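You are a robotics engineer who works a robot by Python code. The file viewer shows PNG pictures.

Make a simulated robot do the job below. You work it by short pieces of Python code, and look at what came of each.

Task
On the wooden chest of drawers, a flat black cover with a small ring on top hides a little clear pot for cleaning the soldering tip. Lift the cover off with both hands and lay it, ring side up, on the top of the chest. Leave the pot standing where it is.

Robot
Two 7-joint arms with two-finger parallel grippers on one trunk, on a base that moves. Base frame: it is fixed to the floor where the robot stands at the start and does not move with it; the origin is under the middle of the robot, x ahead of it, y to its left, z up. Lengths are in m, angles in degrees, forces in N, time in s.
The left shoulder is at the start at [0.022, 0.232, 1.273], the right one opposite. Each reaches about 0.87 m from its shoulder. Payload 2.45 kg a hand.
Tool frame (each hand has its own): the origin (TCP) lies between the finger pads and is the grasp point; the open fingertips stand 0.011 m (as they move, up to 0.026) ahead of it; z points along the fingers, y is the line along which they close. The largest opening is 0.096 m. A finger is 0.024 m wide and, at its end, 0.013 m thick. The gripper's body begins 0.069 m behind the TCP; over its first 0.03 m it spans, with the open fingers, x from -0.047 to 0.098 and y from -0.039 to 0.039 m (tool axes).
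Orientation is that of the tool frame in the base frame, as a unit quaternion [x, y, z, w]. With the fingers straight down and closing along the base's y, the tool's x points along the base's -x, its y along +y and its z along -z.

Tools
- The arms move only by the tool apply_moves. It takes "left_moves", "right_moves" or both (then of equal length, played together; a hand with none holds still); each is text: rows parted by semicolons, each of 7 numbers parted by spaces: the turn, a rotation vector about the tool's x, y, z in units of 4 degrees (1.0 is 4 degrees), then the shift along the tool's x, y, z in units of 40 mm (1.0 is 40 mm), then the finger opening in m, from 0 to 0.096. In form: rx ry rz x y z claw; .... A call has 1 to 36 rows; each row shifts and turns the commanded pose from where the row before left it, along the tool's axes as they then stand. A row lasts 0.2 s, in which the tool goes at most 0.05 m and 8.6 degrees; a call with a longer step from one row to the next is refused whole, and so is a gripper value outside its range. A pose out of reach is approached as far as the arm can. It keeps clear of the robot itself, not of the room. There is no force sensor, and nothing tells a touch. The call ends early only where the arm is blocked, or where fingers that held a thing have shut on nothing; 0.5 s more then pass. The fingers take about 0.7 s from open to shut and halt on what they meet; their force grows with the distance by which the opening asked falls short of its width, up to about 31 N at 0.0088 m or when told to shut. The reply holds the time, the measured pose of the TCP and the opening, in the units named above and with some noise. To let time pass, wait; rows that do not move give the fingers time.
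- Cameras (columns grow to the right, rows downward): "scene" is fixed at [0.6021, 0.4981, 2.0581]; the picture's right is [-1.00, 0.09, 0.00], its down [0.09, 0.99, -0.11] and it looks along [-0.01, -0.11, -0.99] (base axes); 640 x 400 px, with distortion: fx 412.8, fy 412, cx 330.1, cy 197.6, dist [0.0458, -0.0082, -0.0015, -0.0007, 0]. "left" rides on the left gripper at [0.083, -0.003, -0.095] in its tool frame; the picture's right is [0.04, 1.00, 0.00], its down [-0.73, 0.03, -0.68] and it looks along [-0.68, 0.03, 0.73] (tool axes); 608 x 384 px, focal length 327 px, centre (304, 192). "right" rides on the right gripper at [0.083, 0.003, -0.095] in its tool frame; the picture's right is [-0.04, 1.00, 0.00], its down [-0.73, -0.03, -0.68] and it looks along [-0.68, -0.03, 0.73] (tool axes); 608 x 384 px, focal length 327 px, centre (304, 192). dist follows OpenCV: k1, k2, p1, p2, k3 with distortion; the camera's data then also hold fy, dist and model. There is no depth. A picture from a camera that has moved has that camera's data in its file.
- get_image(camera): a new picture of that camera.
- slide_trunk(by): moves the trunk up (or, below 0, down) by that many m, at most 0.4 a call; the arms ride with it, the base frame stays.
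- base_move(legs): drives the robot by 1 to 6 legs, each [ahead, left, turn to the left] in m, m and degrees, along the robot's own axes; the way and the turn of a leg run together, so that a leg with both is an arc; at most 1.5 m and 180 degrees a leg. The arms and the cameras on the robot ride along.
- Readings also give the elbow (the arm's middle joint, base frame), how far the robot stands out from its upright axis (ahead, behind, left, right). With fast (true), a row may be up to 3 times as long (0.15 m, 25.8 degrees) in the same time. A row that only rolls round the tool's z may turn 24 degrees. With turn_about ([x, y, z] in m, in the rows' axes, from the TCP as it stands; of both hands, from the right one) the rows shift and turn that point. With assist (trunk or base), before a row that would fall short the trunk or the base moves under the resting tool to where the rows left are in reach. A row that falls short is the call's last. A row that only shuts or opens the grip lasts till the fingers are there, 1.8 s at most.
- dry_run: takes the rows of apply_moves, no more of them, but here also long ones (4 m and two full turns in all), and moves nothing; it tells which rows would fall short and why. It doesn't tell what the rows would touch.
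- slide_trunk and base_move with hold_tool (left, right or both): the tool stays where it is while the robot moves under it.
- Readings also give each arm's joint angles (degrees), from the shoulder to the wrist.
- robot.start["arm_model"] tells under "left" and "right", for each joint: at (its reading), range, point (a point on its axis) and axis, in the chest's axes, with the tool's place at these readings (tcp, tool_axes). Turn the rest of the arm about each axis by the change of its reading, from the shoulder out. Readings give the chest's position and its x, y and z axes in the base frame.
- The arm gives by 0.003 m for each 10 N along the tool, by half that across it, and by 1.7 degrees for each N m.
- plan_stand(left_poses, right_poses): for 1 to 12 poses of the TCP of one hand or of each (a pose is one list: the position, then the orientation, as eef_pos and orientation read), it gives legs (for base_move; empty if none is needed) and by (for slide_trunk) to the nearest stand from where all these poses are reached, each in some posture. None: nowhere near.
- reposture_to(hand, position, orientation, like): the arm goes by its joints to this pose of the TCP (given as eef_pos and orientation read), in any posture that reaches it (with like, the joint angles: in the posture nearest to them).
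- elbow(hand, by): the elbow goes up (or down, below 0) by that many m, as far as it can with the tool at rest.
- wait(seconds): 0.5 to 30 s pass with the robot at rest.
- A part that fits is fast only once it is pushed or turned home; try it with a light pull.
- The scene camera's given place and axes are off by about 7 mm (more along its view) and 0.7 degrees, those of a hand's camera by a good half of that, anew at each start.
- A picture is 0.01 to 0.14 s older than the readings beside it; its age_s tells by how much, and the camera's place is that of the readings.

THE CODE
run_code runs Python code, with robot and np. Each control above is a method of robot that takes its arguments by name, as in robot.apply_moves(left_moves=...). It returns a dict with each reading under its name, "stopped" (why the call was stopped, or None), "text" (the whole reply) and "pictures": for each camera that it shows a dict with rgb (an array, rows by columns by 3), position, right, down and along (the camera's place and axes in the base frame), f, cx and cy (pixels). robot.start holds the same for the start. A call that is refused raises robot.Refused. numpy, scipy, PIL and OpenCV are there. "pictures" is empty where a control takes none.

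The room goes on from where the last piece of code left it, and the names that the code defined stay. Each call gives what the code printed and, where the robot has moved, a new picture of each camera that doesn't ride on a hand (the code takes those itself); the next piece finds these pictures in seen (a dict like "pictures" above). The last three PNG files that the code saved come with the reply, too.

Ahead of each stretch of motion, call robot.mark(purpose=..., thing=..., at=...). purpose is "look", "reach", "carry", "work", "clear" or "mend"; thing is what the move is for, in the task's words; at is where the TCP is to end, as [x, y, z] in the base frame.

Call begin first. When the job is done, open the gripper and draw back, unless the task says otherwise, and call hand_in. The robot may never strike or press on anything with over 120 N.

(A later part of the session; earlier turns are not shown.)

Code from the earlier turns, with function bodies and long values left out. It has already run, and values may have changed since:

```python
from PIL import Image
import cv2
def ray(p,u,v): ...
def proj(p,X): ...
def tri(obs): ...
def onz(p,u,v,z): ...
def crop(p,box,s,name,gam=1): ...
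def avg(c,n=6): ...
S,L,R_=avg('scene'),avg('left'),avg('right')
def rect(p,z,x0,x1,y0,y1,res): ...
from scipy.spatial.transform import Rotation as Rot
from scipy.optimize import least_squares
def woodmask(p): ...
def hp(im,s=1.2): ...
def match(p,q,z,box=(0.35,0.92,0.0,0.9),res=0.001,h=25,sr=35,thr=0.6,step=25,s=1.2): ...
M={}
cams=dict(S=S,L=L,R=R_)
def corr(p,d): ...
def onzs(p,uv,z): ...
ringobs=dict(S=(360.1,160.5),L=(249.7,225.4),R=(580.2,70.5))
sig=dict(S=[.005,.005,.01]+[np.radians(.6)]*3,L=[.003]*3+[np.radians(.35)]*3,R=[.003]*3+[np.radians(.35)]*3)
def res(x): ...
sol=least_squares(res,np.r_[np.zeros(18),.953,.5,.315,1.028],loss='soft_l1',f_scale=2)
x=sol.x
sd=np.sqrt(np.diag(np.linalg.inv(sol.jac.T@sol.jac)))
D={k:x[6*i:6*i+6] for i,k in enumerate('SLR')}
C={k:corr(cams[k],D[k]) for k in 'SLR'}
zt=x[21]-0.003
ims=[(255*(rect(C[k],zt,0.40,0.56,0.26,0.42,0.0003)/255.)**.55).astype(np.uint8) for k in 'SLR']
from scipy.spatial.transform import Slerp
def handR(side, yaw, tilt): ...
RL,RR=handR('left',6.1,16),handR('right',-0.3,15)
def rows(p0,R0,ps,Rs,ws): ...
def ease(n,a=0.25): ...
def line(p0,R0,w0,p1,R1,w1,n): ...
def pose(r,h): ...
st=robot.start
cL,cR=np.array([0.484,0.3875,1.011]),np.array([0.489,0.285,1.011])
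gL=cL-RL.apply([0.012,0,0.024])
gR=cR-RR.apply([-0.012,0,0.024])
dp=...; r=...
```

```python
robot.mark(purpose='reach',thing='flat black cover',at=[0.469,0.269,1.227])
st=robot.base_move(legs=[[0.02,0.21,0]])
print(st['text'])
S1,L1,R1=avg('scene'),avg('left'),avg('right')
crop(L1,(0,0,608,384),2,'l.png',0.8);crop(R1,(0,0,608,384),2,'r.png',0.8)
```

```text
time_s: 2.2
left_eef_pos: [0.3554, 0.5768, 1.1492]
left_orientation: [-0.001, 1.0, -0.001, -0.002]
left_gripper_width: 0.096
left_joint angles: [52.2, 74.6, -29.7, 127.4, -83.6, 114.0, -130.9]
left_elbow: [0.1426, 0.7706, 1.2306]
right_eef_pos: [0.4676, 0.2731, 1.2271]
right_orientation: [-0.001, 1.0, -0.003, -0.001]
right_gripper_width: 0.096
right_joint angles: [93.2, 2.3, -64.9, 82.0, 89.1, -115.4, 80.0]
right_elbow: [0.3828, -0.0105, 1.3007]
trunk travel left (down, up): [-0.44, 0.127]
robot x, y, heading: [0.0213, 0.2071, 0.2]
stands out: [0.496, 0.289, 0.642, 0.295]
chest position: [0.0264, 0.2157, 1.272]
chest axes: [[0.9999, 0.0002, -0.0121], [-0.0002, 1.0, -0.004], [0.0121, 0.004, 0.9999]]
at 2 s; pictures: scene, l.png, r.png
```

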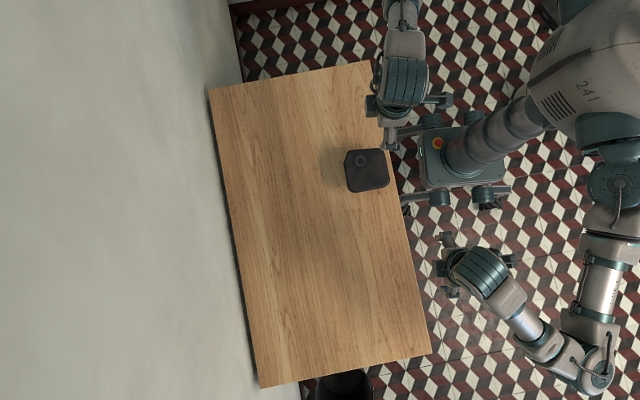

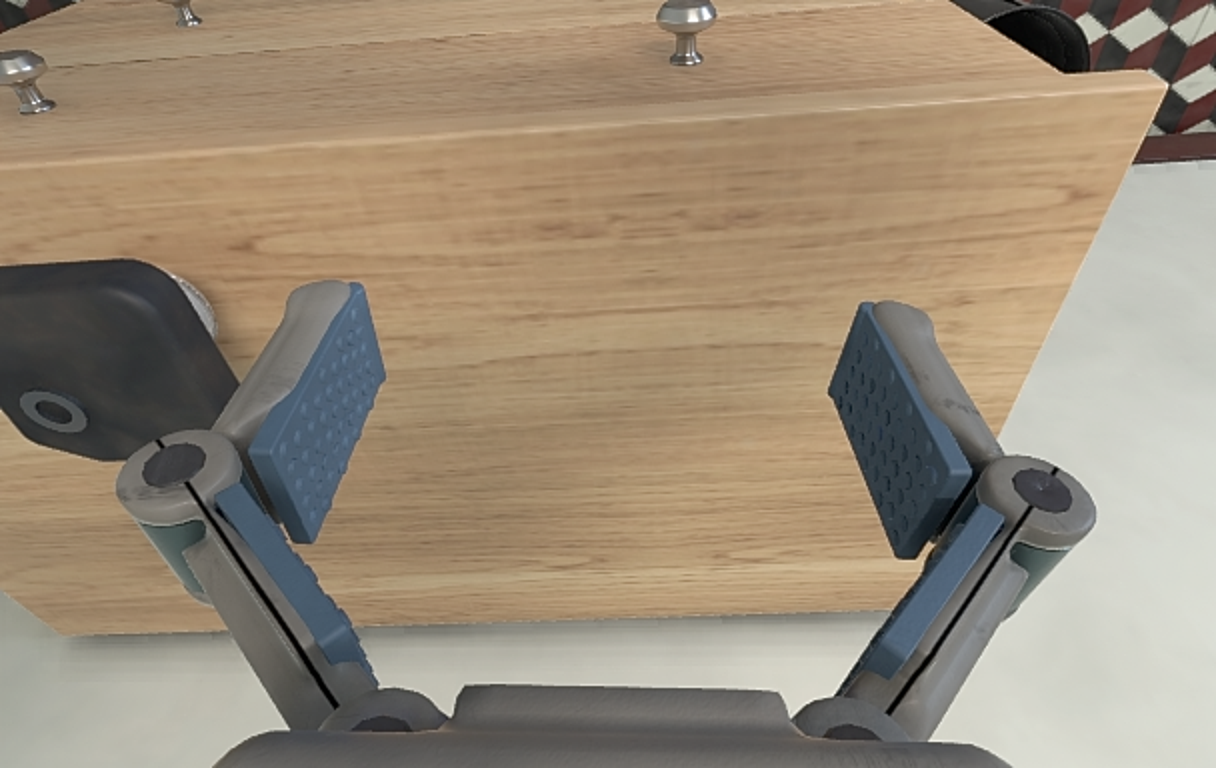

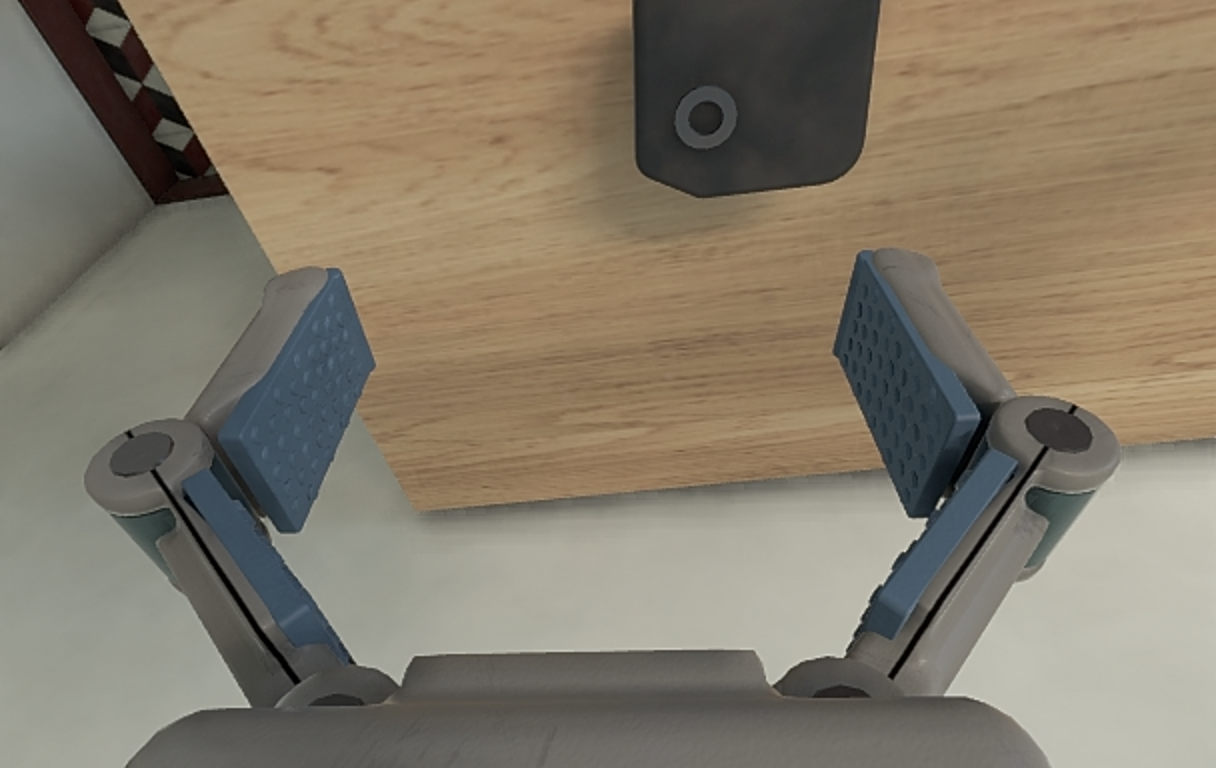

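```python
print(tri([(corr(L,D['L']),249.7,225.4),(corr(L1,D['L']),26.5,205.3)]),tri([(corr(R_,D['R']),580.2,70.5),(corr(R1,D['R']),352.7,58.3)]))
cmd={'left':(gL+[-0.003,.03,.03],RL),'right':(gR+[0,-.03,.03],RR)}
mv={h+'_moves':line(*pose(st,h),.096,*cmd[h],.03,15) for h in cmd}
r=robot.dry_run(**mv);print(r['text'])
if 'every row' in r['text']:
    robot.mark(purpose='reach',thing='flat black cover',at=[float(v) for v in cmd['right'][0]])
    st=robot.apply_moves(**mv);print(st['text'])
    for h in cmd:
        p,q=pose(st,h);print(h,p-cmd[h][0],np.degrees((q*cmd[h][1].inv()).as_rotvec()))
    S2,L2,R2=avg('scene'),avg('left'),avg('right')
    crop(L2,(0,0,608,384),2,'l.png',0.7);crop(R2,(0,0,608,384),2,'r.png',0.7)
```

```text
(array([0.5035, 0.3155, 1.0248]), [0.0, 0.0]) (array([0.5029, 0.3137, 1.0264]), [0.0001, 0.0001])
every row is in reach
time_s: 6.3
left_eef_pos: [0.4785, 0.4331, 1.0627]
left_orientation: [0.736, -0.662, 0.105, 0.094]
left_gripper_width: 0.0297
left_joint angles: [61.5, 52.9, -53.7, 110.1, -93.6, 93.5, -32.7]
left_elbow: [0.2503, 0.7027, 1.1791]
right_eef_pos: [0.4899, 0.2349, 1.0626]
right_orientation: [-0.698, 0.704, 0.093, 0.09]
right_gripper_width: 0.0299
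right_joint angles: [82.6, 20.8, -81.1, 96.2, 87.3, -82.3, -15.2]
right_elbow: [0.3685, -0.1144, 1.2297]
left joints allow a turn about the tool's z of: [140.0, -200.0]
right joints allow a turn about the tool's z of: [190.0, -150.0]
trunk travel left (down, up): [-0.44, 0.127]
robot x, y, heading: [0.0213, 0.2072, 0.2]
stands out: [0.516, 0.289, 0.573, 0.39]
chest position: [0.0267, 0.213, 1.2712]
chest axes: [[0.9999, 0.0002, -0.0127], [-0.0002, 1.0, -0.0015], [0.0127, 0.0015, 0.9999]]
left [-0.0006 -0.0024  0.0019] [-0.1997 -0.0589 -0.0348]
right [ 0.001  -0.0023  0.0015] [-0.1259  0.3049 -0.1504]
at 6 s; pictures: scene, l.png, r.png
```

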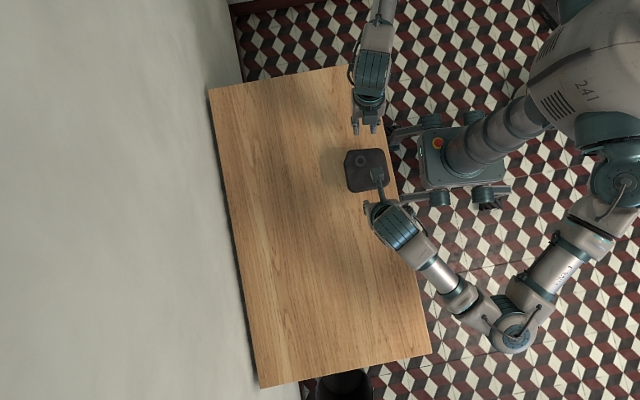

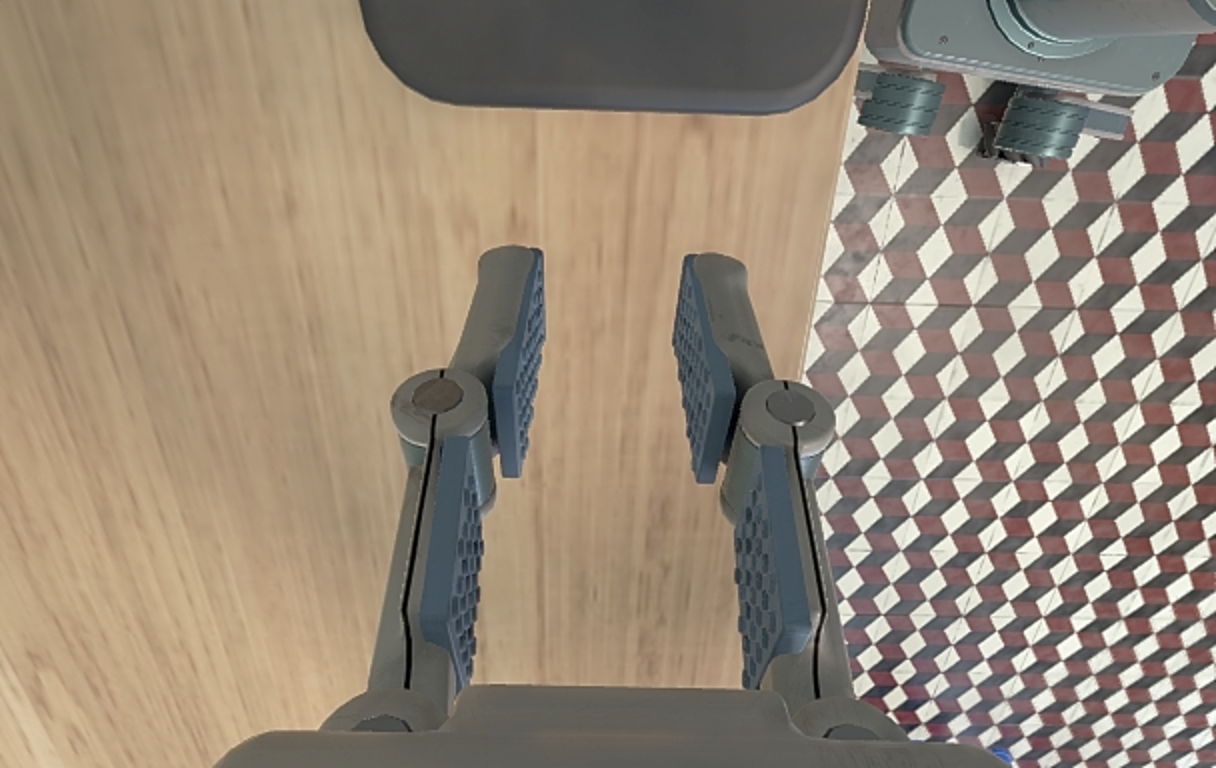

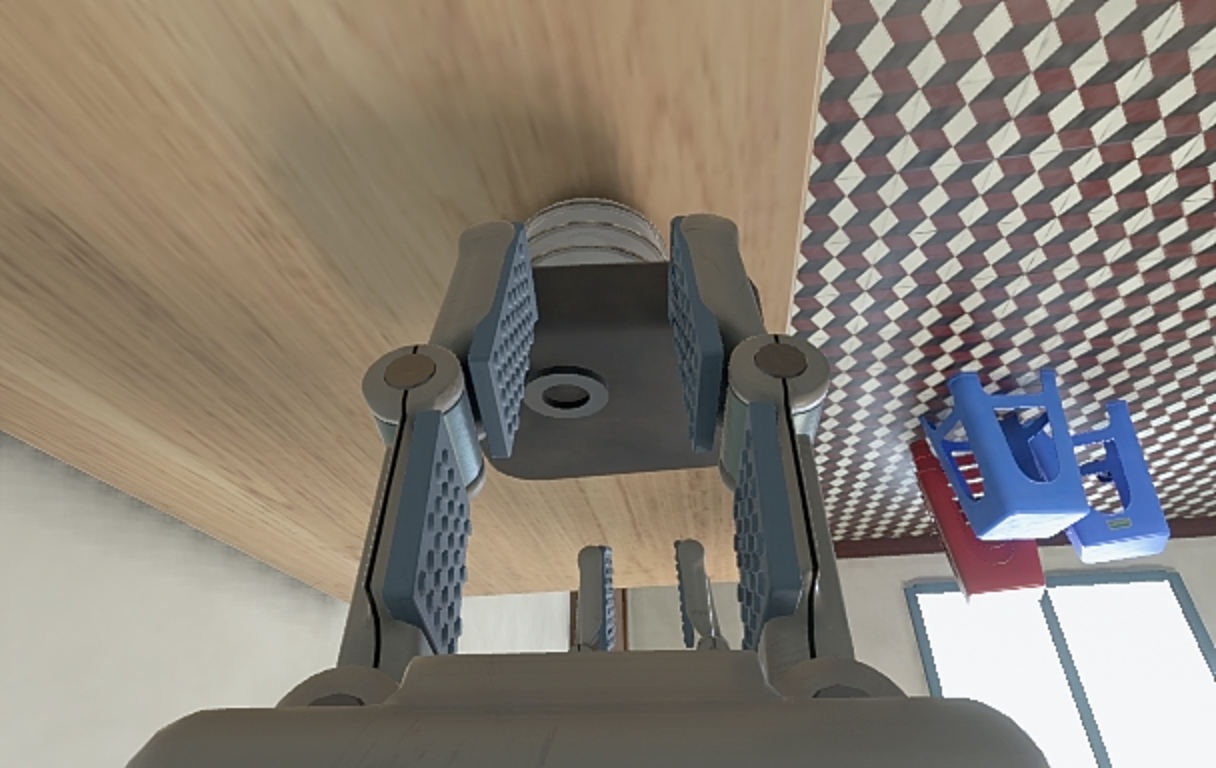

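```python
st2=st
cams=dict(S=S,L=L,R=R_,L1=L1,R1=R1,L2=L2,R2=R2)
C={k:corr(cams[k],D[k[0]]) for k in cams}
M={}
for a,b in[('L','S'),('R','S'),('L','R'),('L1','L'),('R1','R'),('L1','R1'),('L2','L1'),('L2','L'),('L2','S'),('R2','R1'),('R2','R'),('R2','L'),('R2','S'),('L2','R1')]:
    ms=[m for m in match(C[a],C[b],0.9485,sr=10,thr=0.86,step=30) if np.linalg.norm(m[4])<0.008]
    print(a,b,len(ms),np.mean([m[4] for m in ms],0) if ms else '')
    if ms:M[a,b]=ms[::max(1,len(ms)//25)]
crop(R2,(220,90,390,340),5,'r.png',0.55)
crop(L2,(170,0,440,200),5,'l.png',0.6)
crop(L1,(0,120,130,240),8,'l1.png',0.55)
```

```text
L S 98 [0.0005 0.0001 0.    ]
R S 58 [0.0002 0.0004 0.    ]
L R 14 [ 0.0001 -0.0002  0.    ]
L1 L 50 [ 0.0006 -0.0007  0.    ]
R1 R 41 [0.    0.002 0.   ]
L1 R1 33 [ 0.0006 -0.0034  0.    ]
L2 L1 31 [0.0007 0.0024 0.    ]
L2 L 11 [0.0017 0.0016 0.    ]
L2 S 31 [0.002  0.0017 0.    ]
R2 R1 2 [-0.0034 -0.0028  0.    ]
R2 R 1 [-0.0037 -0.0021  0.    ]
R2 L 21 [-0.004  -0.0008  0.    ]
R2 S 39 [-0.0036 -0.0008  0.    ]
L2 R1 13 [ 0.0016 -0.0015  0.    ]
at 6 s; pictures: r.png, l.png, l1.png
```

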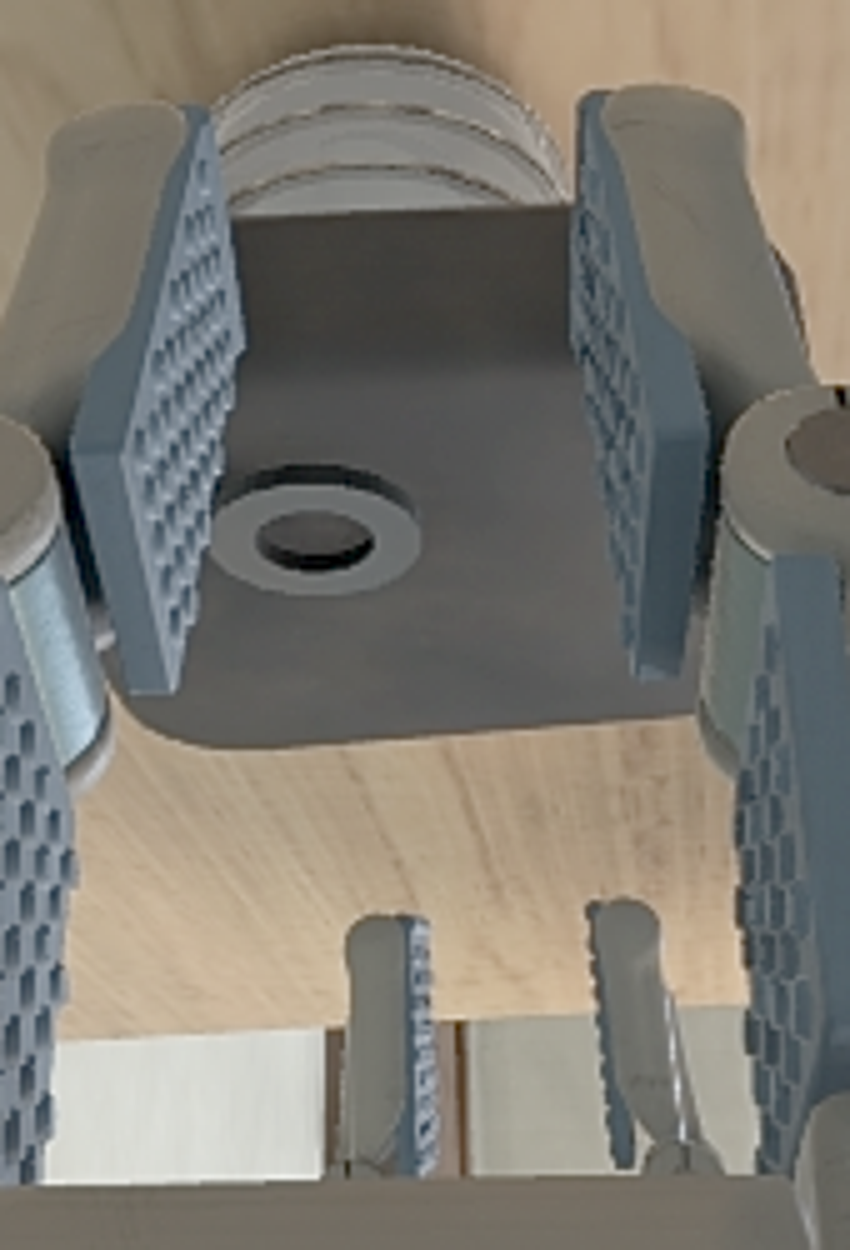

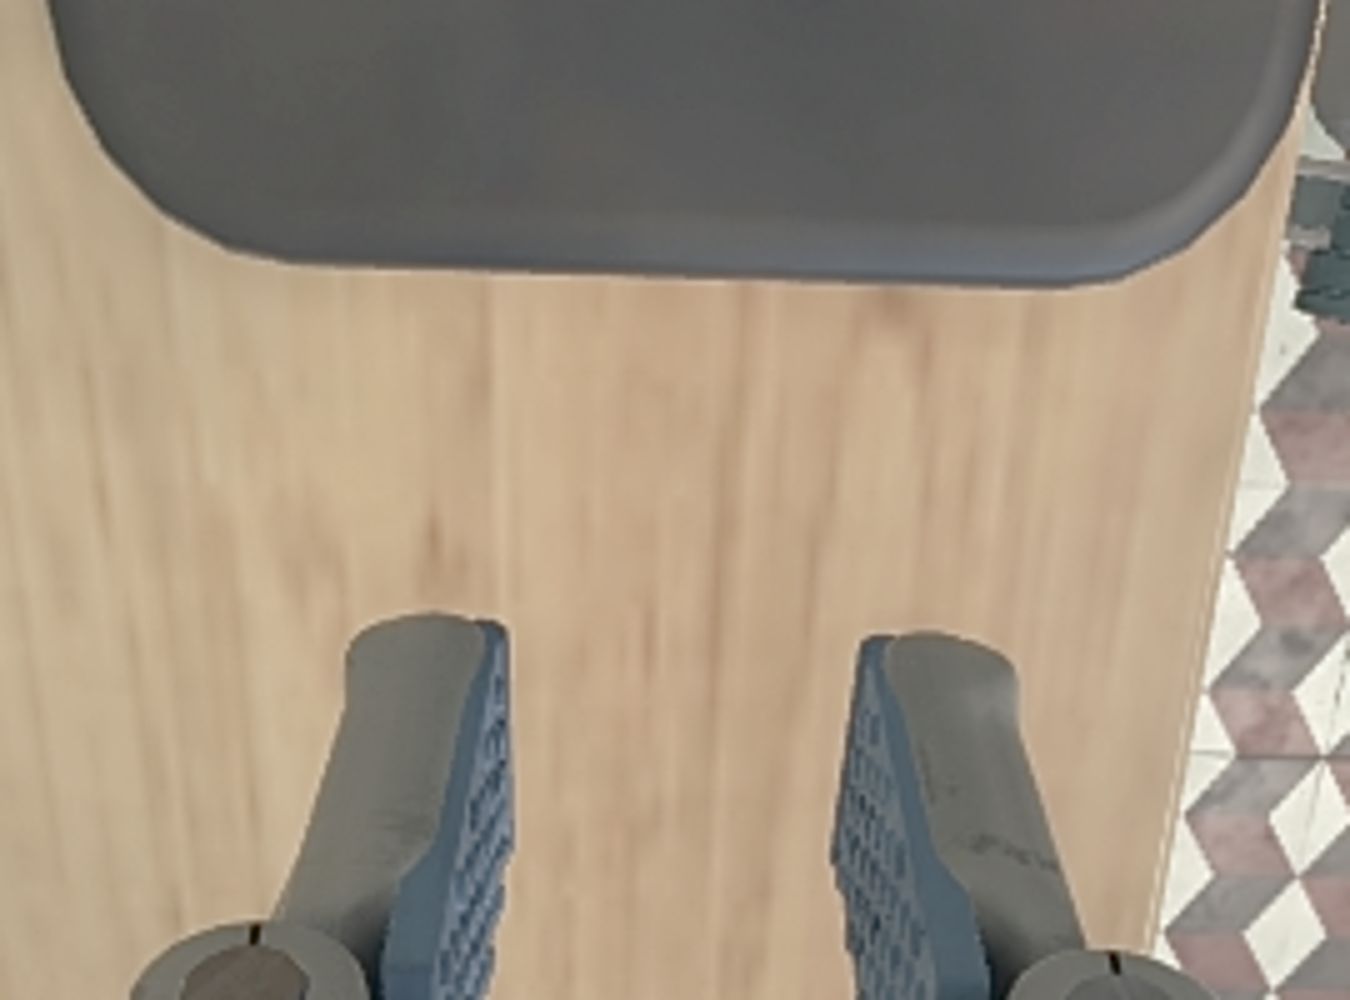

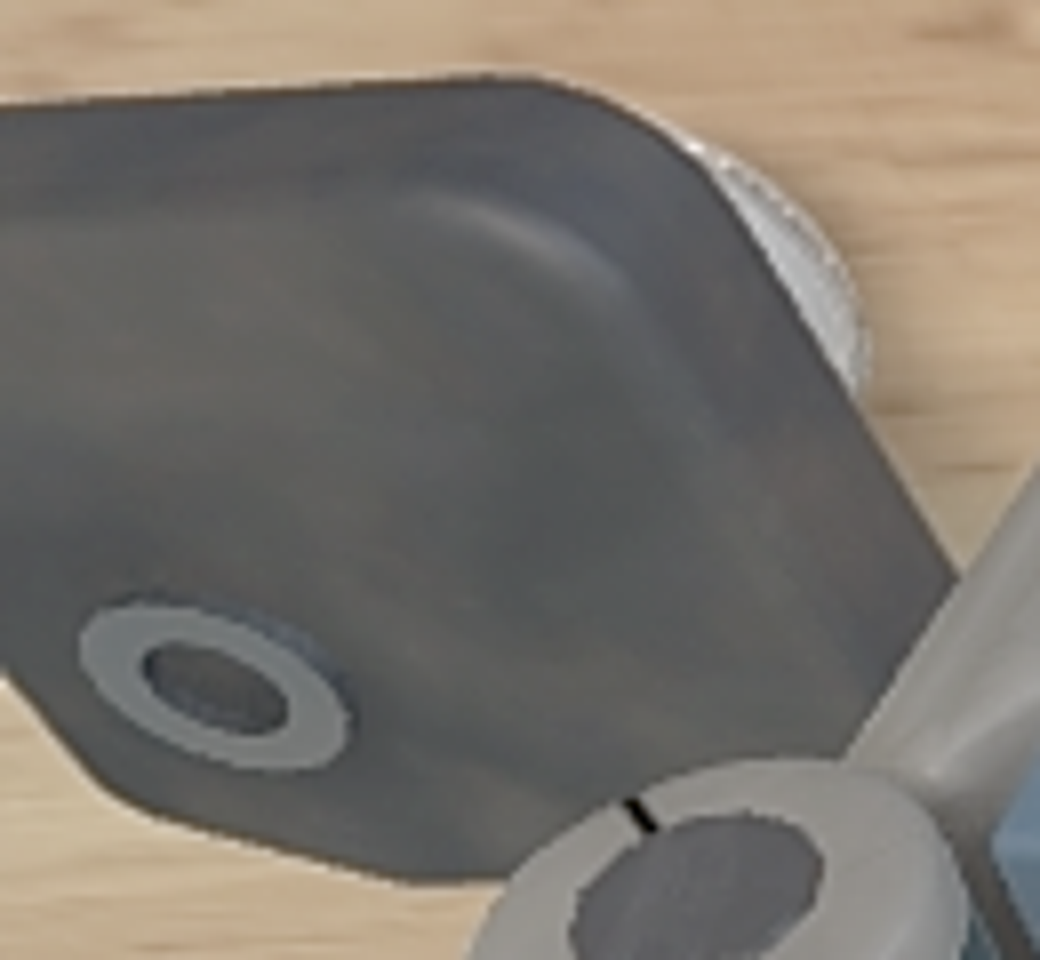

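```python
ringobs=dict(S=(360.1,160.5),L=(249.7,225.4),R=(580.2,70.5),L1=(215/8-.5,120+687/8-.5),R1=(352.5,58.3),R2=(220+315/5-.5,90+539/5-.5))
tipobs=[dict(L2=(170+492/5-.5,622/5-.5),R2=(220+413/5-.5,90+917/5-.5)),dict(L2=(170+876/5-.5,637/5-.5),R2=(220+594/5-.5,90+904/5-.5))]
hk=[k for k in cams if k!='S']
def unpack(x):
    Dm={k:x[6*i:6*i+6] for i,k in enumerate('SLR')}
    C={'S':corr(S,Dm['S'])}
    for i,k in enumerate(hk):C[k]=corr(cams[k],Dm[k[0]]+x[28+6*i:34+6*i])
    return Dm,C
def res(x):
    Dm,C=unpack(x)
    r=[Dm[k]/sig[k] for k in 'SLR']+[x[28:]/np.tile([.0005]*3+[np.radians(.1)]*3,len(hk))]
    for (a,b),ms in M.items():
        X=onzs(C[a],[m[0] for m in ms],x[18]);Y=onzs(C[b],[m[1] for m in ms],x[18])
        r.append((X-Y)[:,:2].ravel()/0.0008)
    for k in ringobs: r.append((proj(C[k],x[19:22])[0]-ringobs[k])/0.4)
    for i,t in enumerate(tipobs):
        for k in t:r.append((proj(C[k],x[22+3*i:25+3*i])[0]-t[k])/1.0)
    return np.concatenate(r)
x0=np.r_[D['S'],D['L'],D['R'],.9485,.5035,.315,1.025,.5,.415,1.04,.46,.415,1.04,np.zeros(36)]
sol=least_squares(res,x0,loss='soft_l1',f_scale=2,x_scale=0.001)
x=sol.x;sd=np.sqrt(np.diag(np.linalg.inv(sol.jac.T@sol.jac)))
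print(x[:18].reshape(3,6),x[18:28],sd[18:28],np.std(sol.fun));print(x[28:].reshape(-1,6))
D,C=unpack(x);ZT=x[18];ring=x[19:22]
pl,ql=pose(st,'left');pr,qr=pose(st,'right')
print('left tips in tool',ql.inv().apply(x[22:28].reshape(2,3)-pl))
# pad corners on their inner planes
def intool(c,p,q,uv,y):
    o,d=ray(c,*uv);o=q.inv().apply(o-p);d=q.inv().apply(d);return o,d
for c,p,q,pairs in((C['L2'],pl,ql,[((170+507/5,625/5),(170+861/5,640/5)),((170+515/5,845/5),(170+832/5,858/5))]),(C['R2'],pr,qr,[((220+210/5,90+108/5),(220+578/5,90+95/5)),((220+246/5,90+348/5),(220+570/5,90+338/5))])):
    for a,b in pairs:
        o,d1=intool(c,p,q,np.array(a)-.5,0);_,d2=intool(c,p,q,np.array(b)-.5,0)
        t=np.linalg.lstsq(np.stack([-d1,d2],1),[0,.0298,0],rcond=None)[0]
        print(o+t[0]*d1,o+t[1]*d2)
def plane(c,a,b):
    o,d1=ray(c,*a);_,d2=ray(c,*b);n=np.cross(d1,d2);return o,n/np.linalg.norm(n)
def yat(pl_,xx,z):
    o,n=pl_;return o[1]-(n[0]*(xx-o[0])+n[2]*(z-o[2]))/n[1]
E={'L2 left sil':plane(C['L2'],(170+320/5-.5,264/5-.5),(170+1050/5-.5,288/5-.5)),
'L1 left bottom':plane(C['L1'],(740/8-.5,120+222/8-.5),(955/8-.5,120+570/8-.5)),
'R2 left top':plane(C['R2'],(220+300/5-.5,90+747/5-.5),(220+690/5-.5,90+714/5-.5)),
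'L left':plane(C['L'],(200+976/8-.5,140+300/8-.5),(200+994/8-.5,140+720/8-.5)),
'R2 right bottom':plane(C['R2'],(220+235/5-.5,90+217/5-.5),(220+570/5-.5,90+205/5-.5)),
'R2 right top':plane(C['R2'],(220+250/5-.5,90+370/5-.5),(220+570/5-.5,90+362/5-.5)),
'R right bottom':plane(C['R'],(488+515/8-.5,90/8-.5),(488+285/8-.5,635/8-.5)),
'R1 right sil':plane(C['R1'],(633/2-.5,2),(636/2-.5,150/2)),
'L right sil':plane(C['L'],(200+116/8-.5,140+390/8-.5),(200+186/8-.5,140+740/8-.5))}
for k,e in E.items():
    print(k,[round(yat(e,.487,z),4) for z in(0.998,1.002,1.006,1.012,1.018,1.022)],'yaw',np.degrees(np.arctan((yat(e,.497,1.01)-yat(e,.477,1.01))/.02)).round(1))
```

```text
[[ 0.0017  0.0008  0.0082 -0.0144  0.0043 -0.0112]
 [-0.0011 -0.0001 -0.0024  0.001   0.0002 -0.0023]
 [ 0.0017  0.0046  0.0022 -0.0006  0.0013  0.0006]] [0.9511 0.5042 0.3161 1.0268 0.4976 0.4165 1.044  0.4652 0.4133 1.0437] [0.0017 0.0005 0.0005 0.0017 0.0006 0.0007 0.002  0.0006 0.0007 0.002 ] 0.44375989221348144
[[ 0.0011  0.     -0.0002  0.0002  0.0007 -0.0002]
 [-0.0003  0.0001  0.0005 -0.0004 -0.0011 -0.0004]
 [-0.0004 -0.0003  0.0003 -0.0003  0.0003  0.0012]
 [-0.0002 -0.0001 -0.0002  0.0004  0.0012  0.    ]
 [-0.0005  0.0003 -0.0002  0.0002 -0.0011 -0.0012]
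 [ 0.0006  0.0001 -0.0003 -0.0001  0.0001  0.0004]]
left tips in tool [[ 0.0126 -0.0172  0.0231]
 [ 0.0123  0.0153  0.0234]]
[ 0.013  -0.016   0.0221] [0.0128 0.0138 0.0219]
[-0.0106 -0.016   0.0222] [-0.0109  0.0138  0.0219]
[ 0.012  -0.0142  0.0215] [0.012  0.0156 0.0215]
[-0.0132 -0.0142  0.0227] [-0.0132  0.0156  0.0227]
L2 left sil [np.float64(0.3906), np.float64(0.3904), np.float64(0.3901), np.float64(0.3897), np.float64(0.3893), np.float64(0.3891)] yaw 6.4
L1 left bottom [np.float64(0.3872), np.float64(0.3906), np.float64(0.394), np.float64(0.399), np.float64(0.4041), np.float64(0.4074)] yaw 6.7
R2 left top [np.float64(0.4407), np.float64(0.432), np.float64(0.4232), np.float64(0.41), np.float64(0.3969), np.float64(0.3881)] yaw 6.9
L left [np.float64(0.3895), np.float64(0.3895), np.float64(0.3895), np.float64(0.3894), np.float64(0.3893), np.float64(0.3893)] yaw 6.3
R2 right bottom [np.float64(0.2859), np.float64(0.2815), np.float64(0.2772), np.float64(0.2707), np.float64(0.2642), np.float64(0.2598)] yaw -0.6
R2 right top [np.float64(0.3174), np.float64(0.3122), np.float64(0.3069), np.float64(0.2991), np.float64(0.2912), np.float64(0.286)] yaw -1.4
R right bottom [np.float64(0.2861), np.float64(0.2834), np.float64(0.2807), np.float64(0.2767), np.float64(0.2727), np.float64(0.27)] yaw 0.4
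R1 right sil [np.float64(0.285), np.float64(0.2849), np.float64(0.2848), np.float64(0.2847), np.float64(0.2846), np.float64(0.2845)] yaw 0.5
L right sil [np.float64(0.2776), np.float64(0.2789), np.float64(0.2803), np.float64(0.2823), np.float64(0.2843), np.float64(0.2857)] yaw 0.2
at 6 s; pictures: none, as the robot has not moved
```

```python
RL,RR=handR('left',6.4,16),handR('right',0.1,15)
cL,cR=np.array([0.485,0.3897,1.011]),np.array([0.491,0.285,1.011])
tipL,tipR=np.array([0.012,0,0.0225]),np.array([-0.012,0,0.0225])
gL=cL-RL.apply(tipL);gR=cR-RR.apply(tipR)
u=(cL-cR)/np.linalg.norm(cL-cR)
def bez(p0,R0,ctrl,R1,n,w=.03,a=0.3):
    s=np.clip(ease(n,a),0,1);sl=Slerp([0,1],Rot.concatenate([R0,R1]));ps=[]
    for k in s:
        q=np.array([p0,*ctrl])
        while len(q)>1:q=q[:-1]*(1-k)+q[1:]*k
        ps.append(q[0])
    return rows(p0,R0,ps,[sl(k) for k in s],[w]*n)
mv={}
for h,g,Rr,s in(('left',gL,RL,1),('right',gR,RR,-1)):
    mv[h+'_moves']=bez(*pose(st,h),[g+s*u*.02,g+s*u*.004],Rr,6)
def rep(st):
    pl,ql=pose(st,'left');pr,qr=pose(st,'right')
    a,b=pl+ql.apply(tipL),pr+qr.apply(tipR)
    print(st['stopped'],'tips',a,b,'gap',round(float((a-b)@u),4),'rot err',np.degrees((ql*RL.inv()).as_rotvec()),np.degrees((qr*RR.inv()).as_rotvec()),st['left_gripper_width'],st['right_gripper_width'],st['chest position'])
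    return a,b
r=robot.dry_run(**mv);print(r['text'],'width',np.linalg.norm(cL-cR))
if 'every row' in r['text']:
    robot.mark(purpose='reach',thing='flat black cover',at=[float(v) for v in gR])
    st=robot.apply_moves(**mv);rep(st)
    S3,L3,R3=avg('scene'),avg('left'),avg('right')
    crop(L3,(0,0,608,384),2,'l.png',0.7);crop(R3,(0,0,608,384),2,'r.png',0.7)
```

```text
every row is in reach width 0.10487177885398914
None tips [0.4847 0.3929 1.0125] [0.4895 0.2821 1.0126] gap 0.1108 rot err [0.2892 0.0244 0.0651] [ 0.3663 -0.2514 -0.0514] 0.0297 0.0299 [0.0269, 0.213, 1.2712]
at 8 s; pictures: scene, l.png, r.png
```

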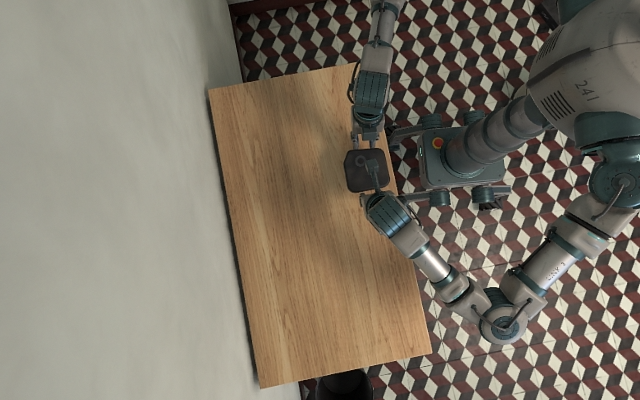

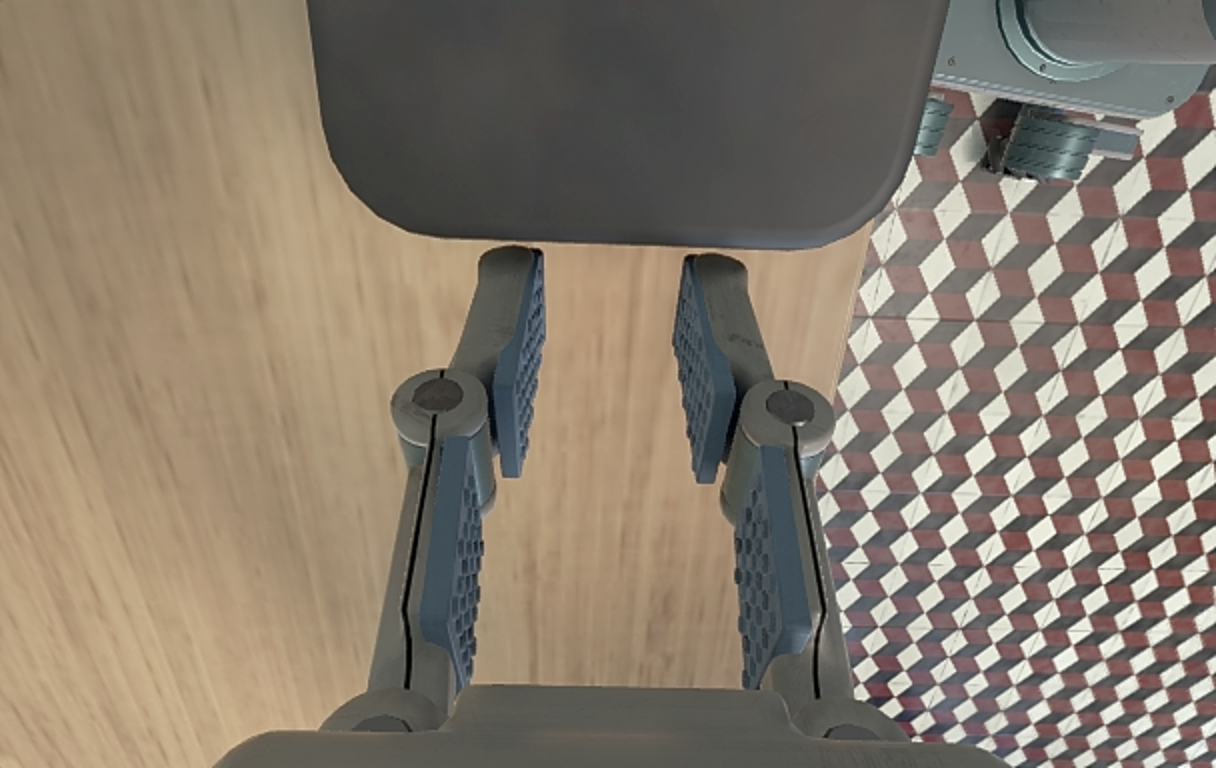

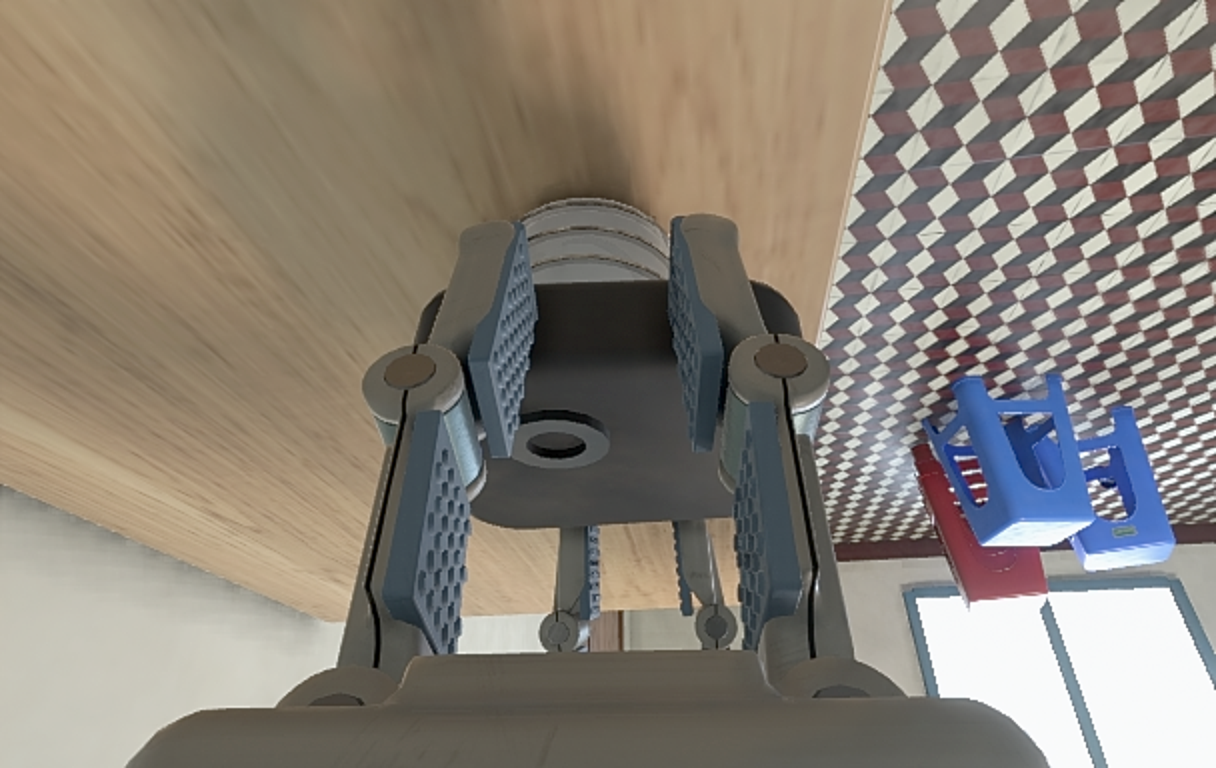

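```python
def relrows(st,h,offs,w=.03):
    p,q=pose(st,h);return rows(p,q,[p+o for o in offs],[q]*len(offs),[w]*len(offs))
a0,b0=rep(st)
mv={h+'_moves':relrows(st,h,[k*(-s*u*d+[0,0,-.0012]) for k in(.4,.75,1)]) for h,s,d in(('left',1,.0055),('right',-1,.006))}
r=robot.dry_run(**mv);print(r['text'])
if 'every row' in r['text']:
    robot.mark(purpose='reach',thing='flat black cover',at=[float(v) for v in gR])
    st=robot.apply_moves(**mv);rep(st);print(st['text'])
    S4,L4,R4=avg('scene'),avg('left'),avg('right')
    crop(L4,(0,0,608,384),2,'l.png',0.7);crop(R4,(0,0,608,384),2,'r.png',0.7)
```

```text
None tips [0.4847 0.3929 1.0125] [0.4895 0.2821 1.0126] gap 0.1108 rot err [0.2892 0.0244 0.0651] [ 0.3663 -0.2514 -0.0514] 0.0297 0.0299 [0.0269, 0.213, 1.2712]
every row is in reach
None tips [0.4856 0.3911 1.0103] [0.4902 0.2838 1.0124] gap 0.1074 rot err [0.6957 0.1388 0.1326] [ 0.0342 -0.241  -0.1317] 0.0297 0.0299 [0.0265, 0.213, 1.2712]
time_s: 8.6
left_eef_pos: [0.4836, 0.4085, 1.0288]
left_orientation: [0.74, -0.66, 0.099, 0.089]
left_gripper_width: 0.0297
left_joint angles: [59.5, 49.1, -56.5, 108.9, -98.4, 91.2, -30.6]
left_elbow: [0.2597, 0.6855, 1.1598]
right_eef_pos: [0.4901, 0.2664, 1.031]
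right_orientation: [-0.701, 0.701, 0.091, 0.094]
right_gripper_width: 0.0299
right_joint angles: [79.9, 15.9, -83.0, 92.1, 83.4, -79.6, -15.0]
right_elbow: [0.3756, -0.0882, 1.2148]
left joints allow a turn about the tool's z of: [140.0, -200.0]
right joints allow a turn about the tool's z of: [190.0, -150.0]
trunk travel left (down, up): [-0.44, 0.127]
robot x, y, heading: [0.0214, 0.2071, 0.2]
stands out: [0.516, 0.289, 0.557, 0.36]
chest position: [0.0265, 0.213, 1.2712]
chest axes: [[0.9999, 0.0002, -0.0125], [-0.0002, 1.0, -0.0015], [0.0125, 0.0015, 0.9999]]
at 9 s; pictures: scene, l.png, r.png
```

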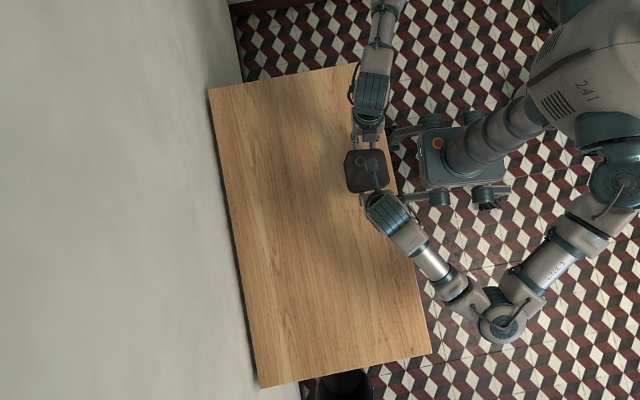

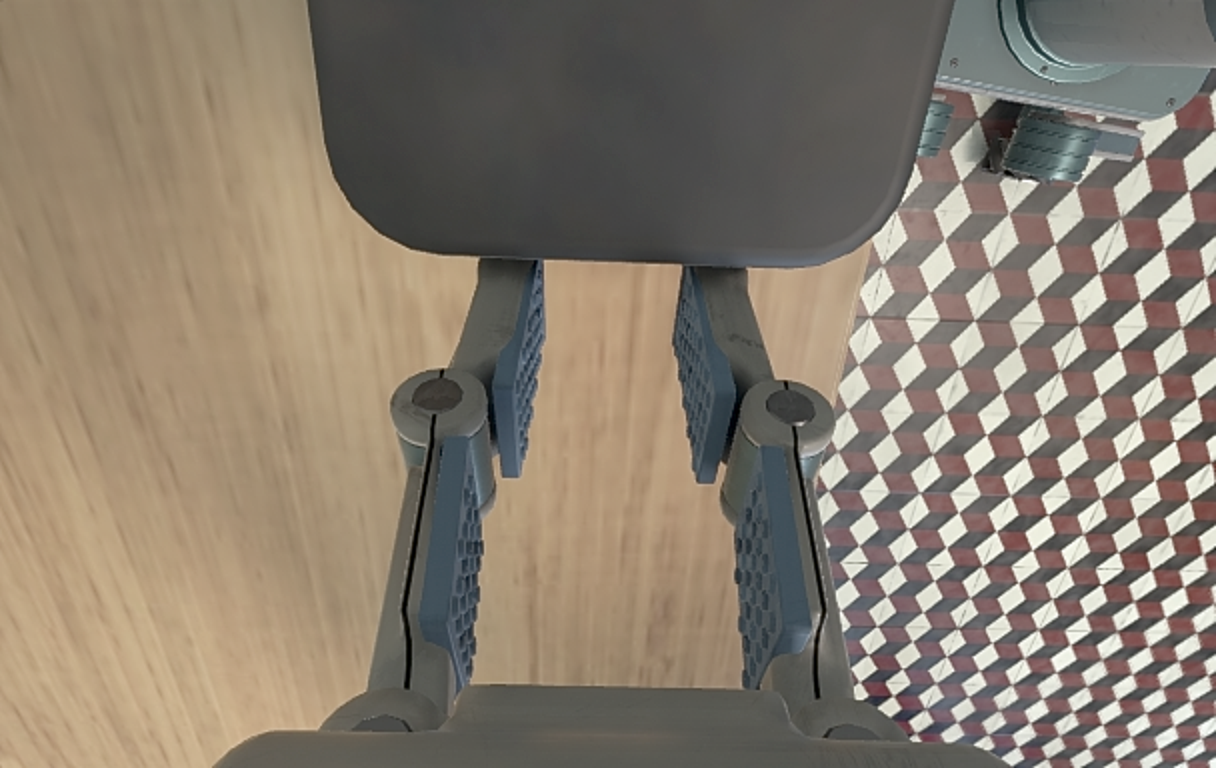

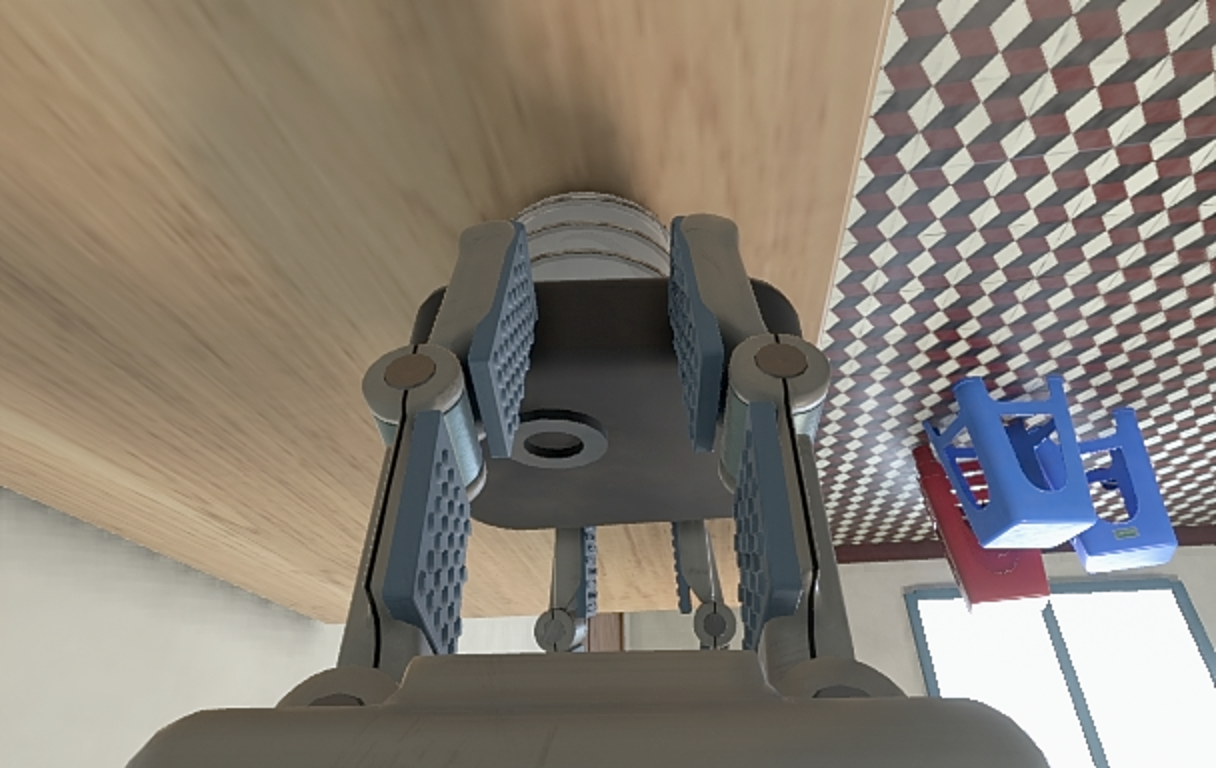

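```python
st4=st
mv={h+'_moves':relrows(st,h,[k*np.array([0,0,.035]) for k in ease(6,.35)]) for h in('left','right')}
r=robot.dry_run(**mv);print(r['text'])
if 'every row' in r['text']:
    robot.mark(purpose='carry',thing='flat black cover',at=[float(v) for v in pose(st,'right')[0]+[0,0,.035]])
    st=robot.apply_moves(**mv);rep(st)
    S5,L5,R5=avg('scene',3),avg('left',3),avg('right',3)
    crop(L5,(0,0,608,384),2,'l.png',0.7);crop(R5,(0,0,608,384),2,'r.png',0.7)
```

```text
every row is in reach
None tips [0.4861 0.3905 1.0463] [0.4901 0.285  1.0442] gap 0.1055 rot err [0.7714 0.2233 0.122 ] [-0.2069 -0.1609 -0.1212] 0.0297 0.0299 [0.027, 0.2132, 1.2717]
at 10 s; pictures: scene, l.png, r.png
```

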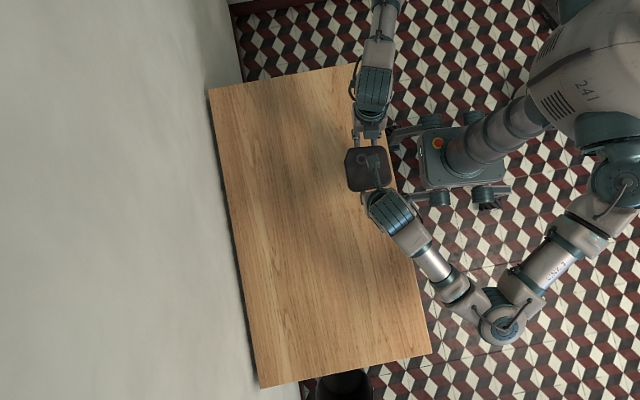

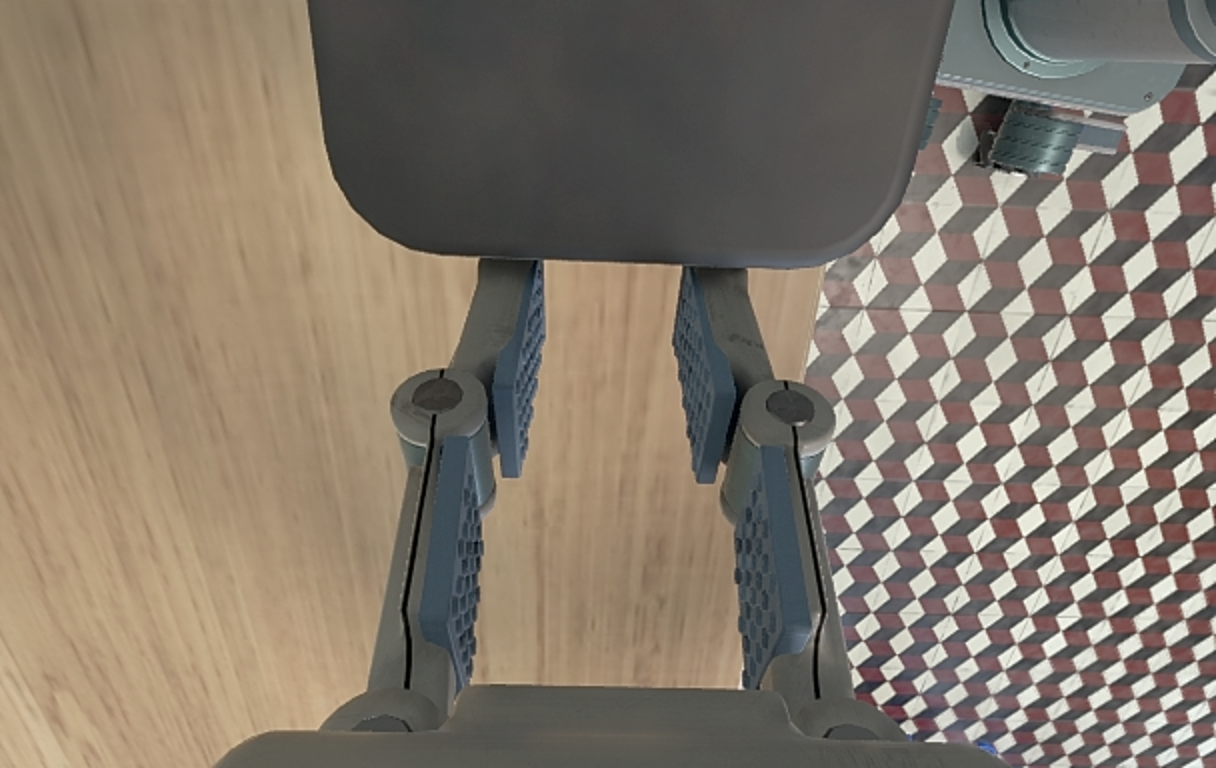

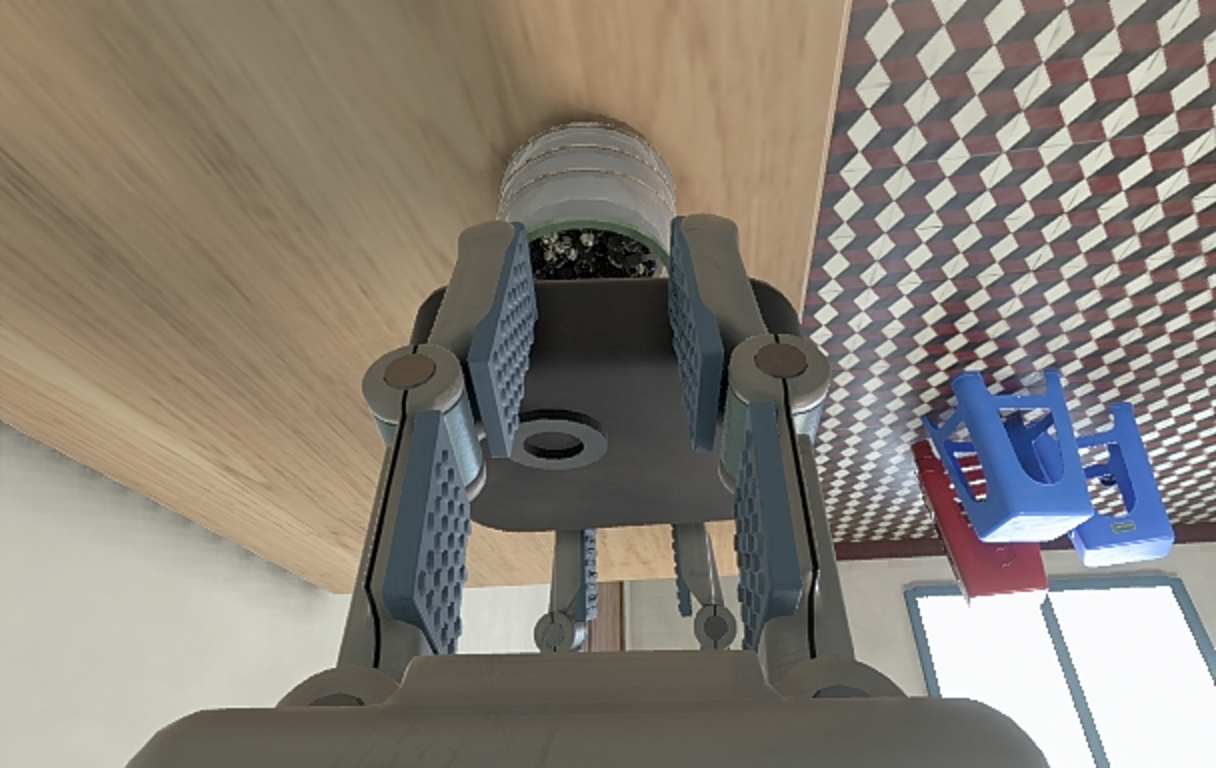

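```python
c5=corr(R5,D['R'])
pb=onzs(c5,[(294,61),(262,73),(325,72)],ZT);print(pb)
A=np.c_[2*pb[:,:2],np.ones(3)];cc=np.linalg.solve(A,(pb[:,:2]**2).sum(1));rad=np.sqrt(cc[2]+cc[0]**2+cc[1]**2);print('pot',cc[:2],rad)
o,d=ray(c5,296,110);print('rim',o+d*(pb[0,1]-o[1])/d[1])
def bezpts(ctrl,s):
    ps=[]
    for k in s:
        q=np.array(ctrl,float)
        while len(q)>1:q=q[:-1]*(1-k)+q[1:]*k
        ps.append(q[0])
    return ps
end=np.array([.13,-.04,-.085])
offs=bezpts([[0,0,0],[.07,-.022,.004],[.135,-.042,.012],[.13,-.04,-.05],end],ease(17,.35))
for o in offs:print(o,'bottom',round(1.034+o[2],3),'front edge - pot',round(.434+o[0]-cc[0]-rad,3))
mv={h+'_moves':relrows(st,h,offs) for h in('left','right')}
print(robot.dry_run(**mv)['text'])
```

```text
[[0.495  0.3023 0.9511]
 [0.5173 0.3106 0.9511]
 [0.4746 0.3117 0.9511]]
pot [0.4965 0.3322] 0.0299778034168269
rim [0.4935 0.3023 0.9963]
[ 0.0021 -0.0007  0.0001] bottom 1.034 front edge - pot -0.09
[ 0.0085 -0.0027  0.0005] bottom 1.035 front edge - pot -0.084
[ 0.0189 -0.0059  0.0011] bottom 1.035 front edge - pot -0.074
[ 0.0332 -0.0104  0.0018] bottom 1.036 front edge - pot -0.059
[ 0.0505 -0.0158  0.0021] bottom 1.036 front edge - pot -0.042
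[ 0.0699 -0.0218  0.0011] bottom 1.035 front edge - pot -0.023
[ 0.0879 -0.0274 -0.0023] bottom 1.032 front edge - pot -0.005
[ 0.1027 -0.0319 -0.0083] bottom 1.026 front edge - pot 0.01
[ 0.114  -0.0353 -0.017 ] bottom 1.017 front edge - pot 0.022
[ 0.1219 -0.0377 -0.0283] bottom 1.006 front edge - pot 0.029
[ 0.1269 -0.0392 -0.0415] bottom 0.992 front edge - pot 0.034
[ 0.1292 -0.0398 -0.055 ] bottom 0.979 front edge - pot 0.037
[ 0.1299 -0.04   -0.0662] bottom 0.968 front edge - pot 0.037
[ 0.13   -0.04   -0.0748] bottom 0.959 front edge - pot 0.038
[ 0.13   -0.04   -0.0806] bottom 0.953 front edge - pot 0.038
[ 0.13   -0.04   -0.0839] bottom 0.95 front edge - pot 0.038
[ 0.13  -0.04  -0.085] bottom 0.949 front edge - pot 0.038
every row is in reach
at 10 s; pictures: scene
```

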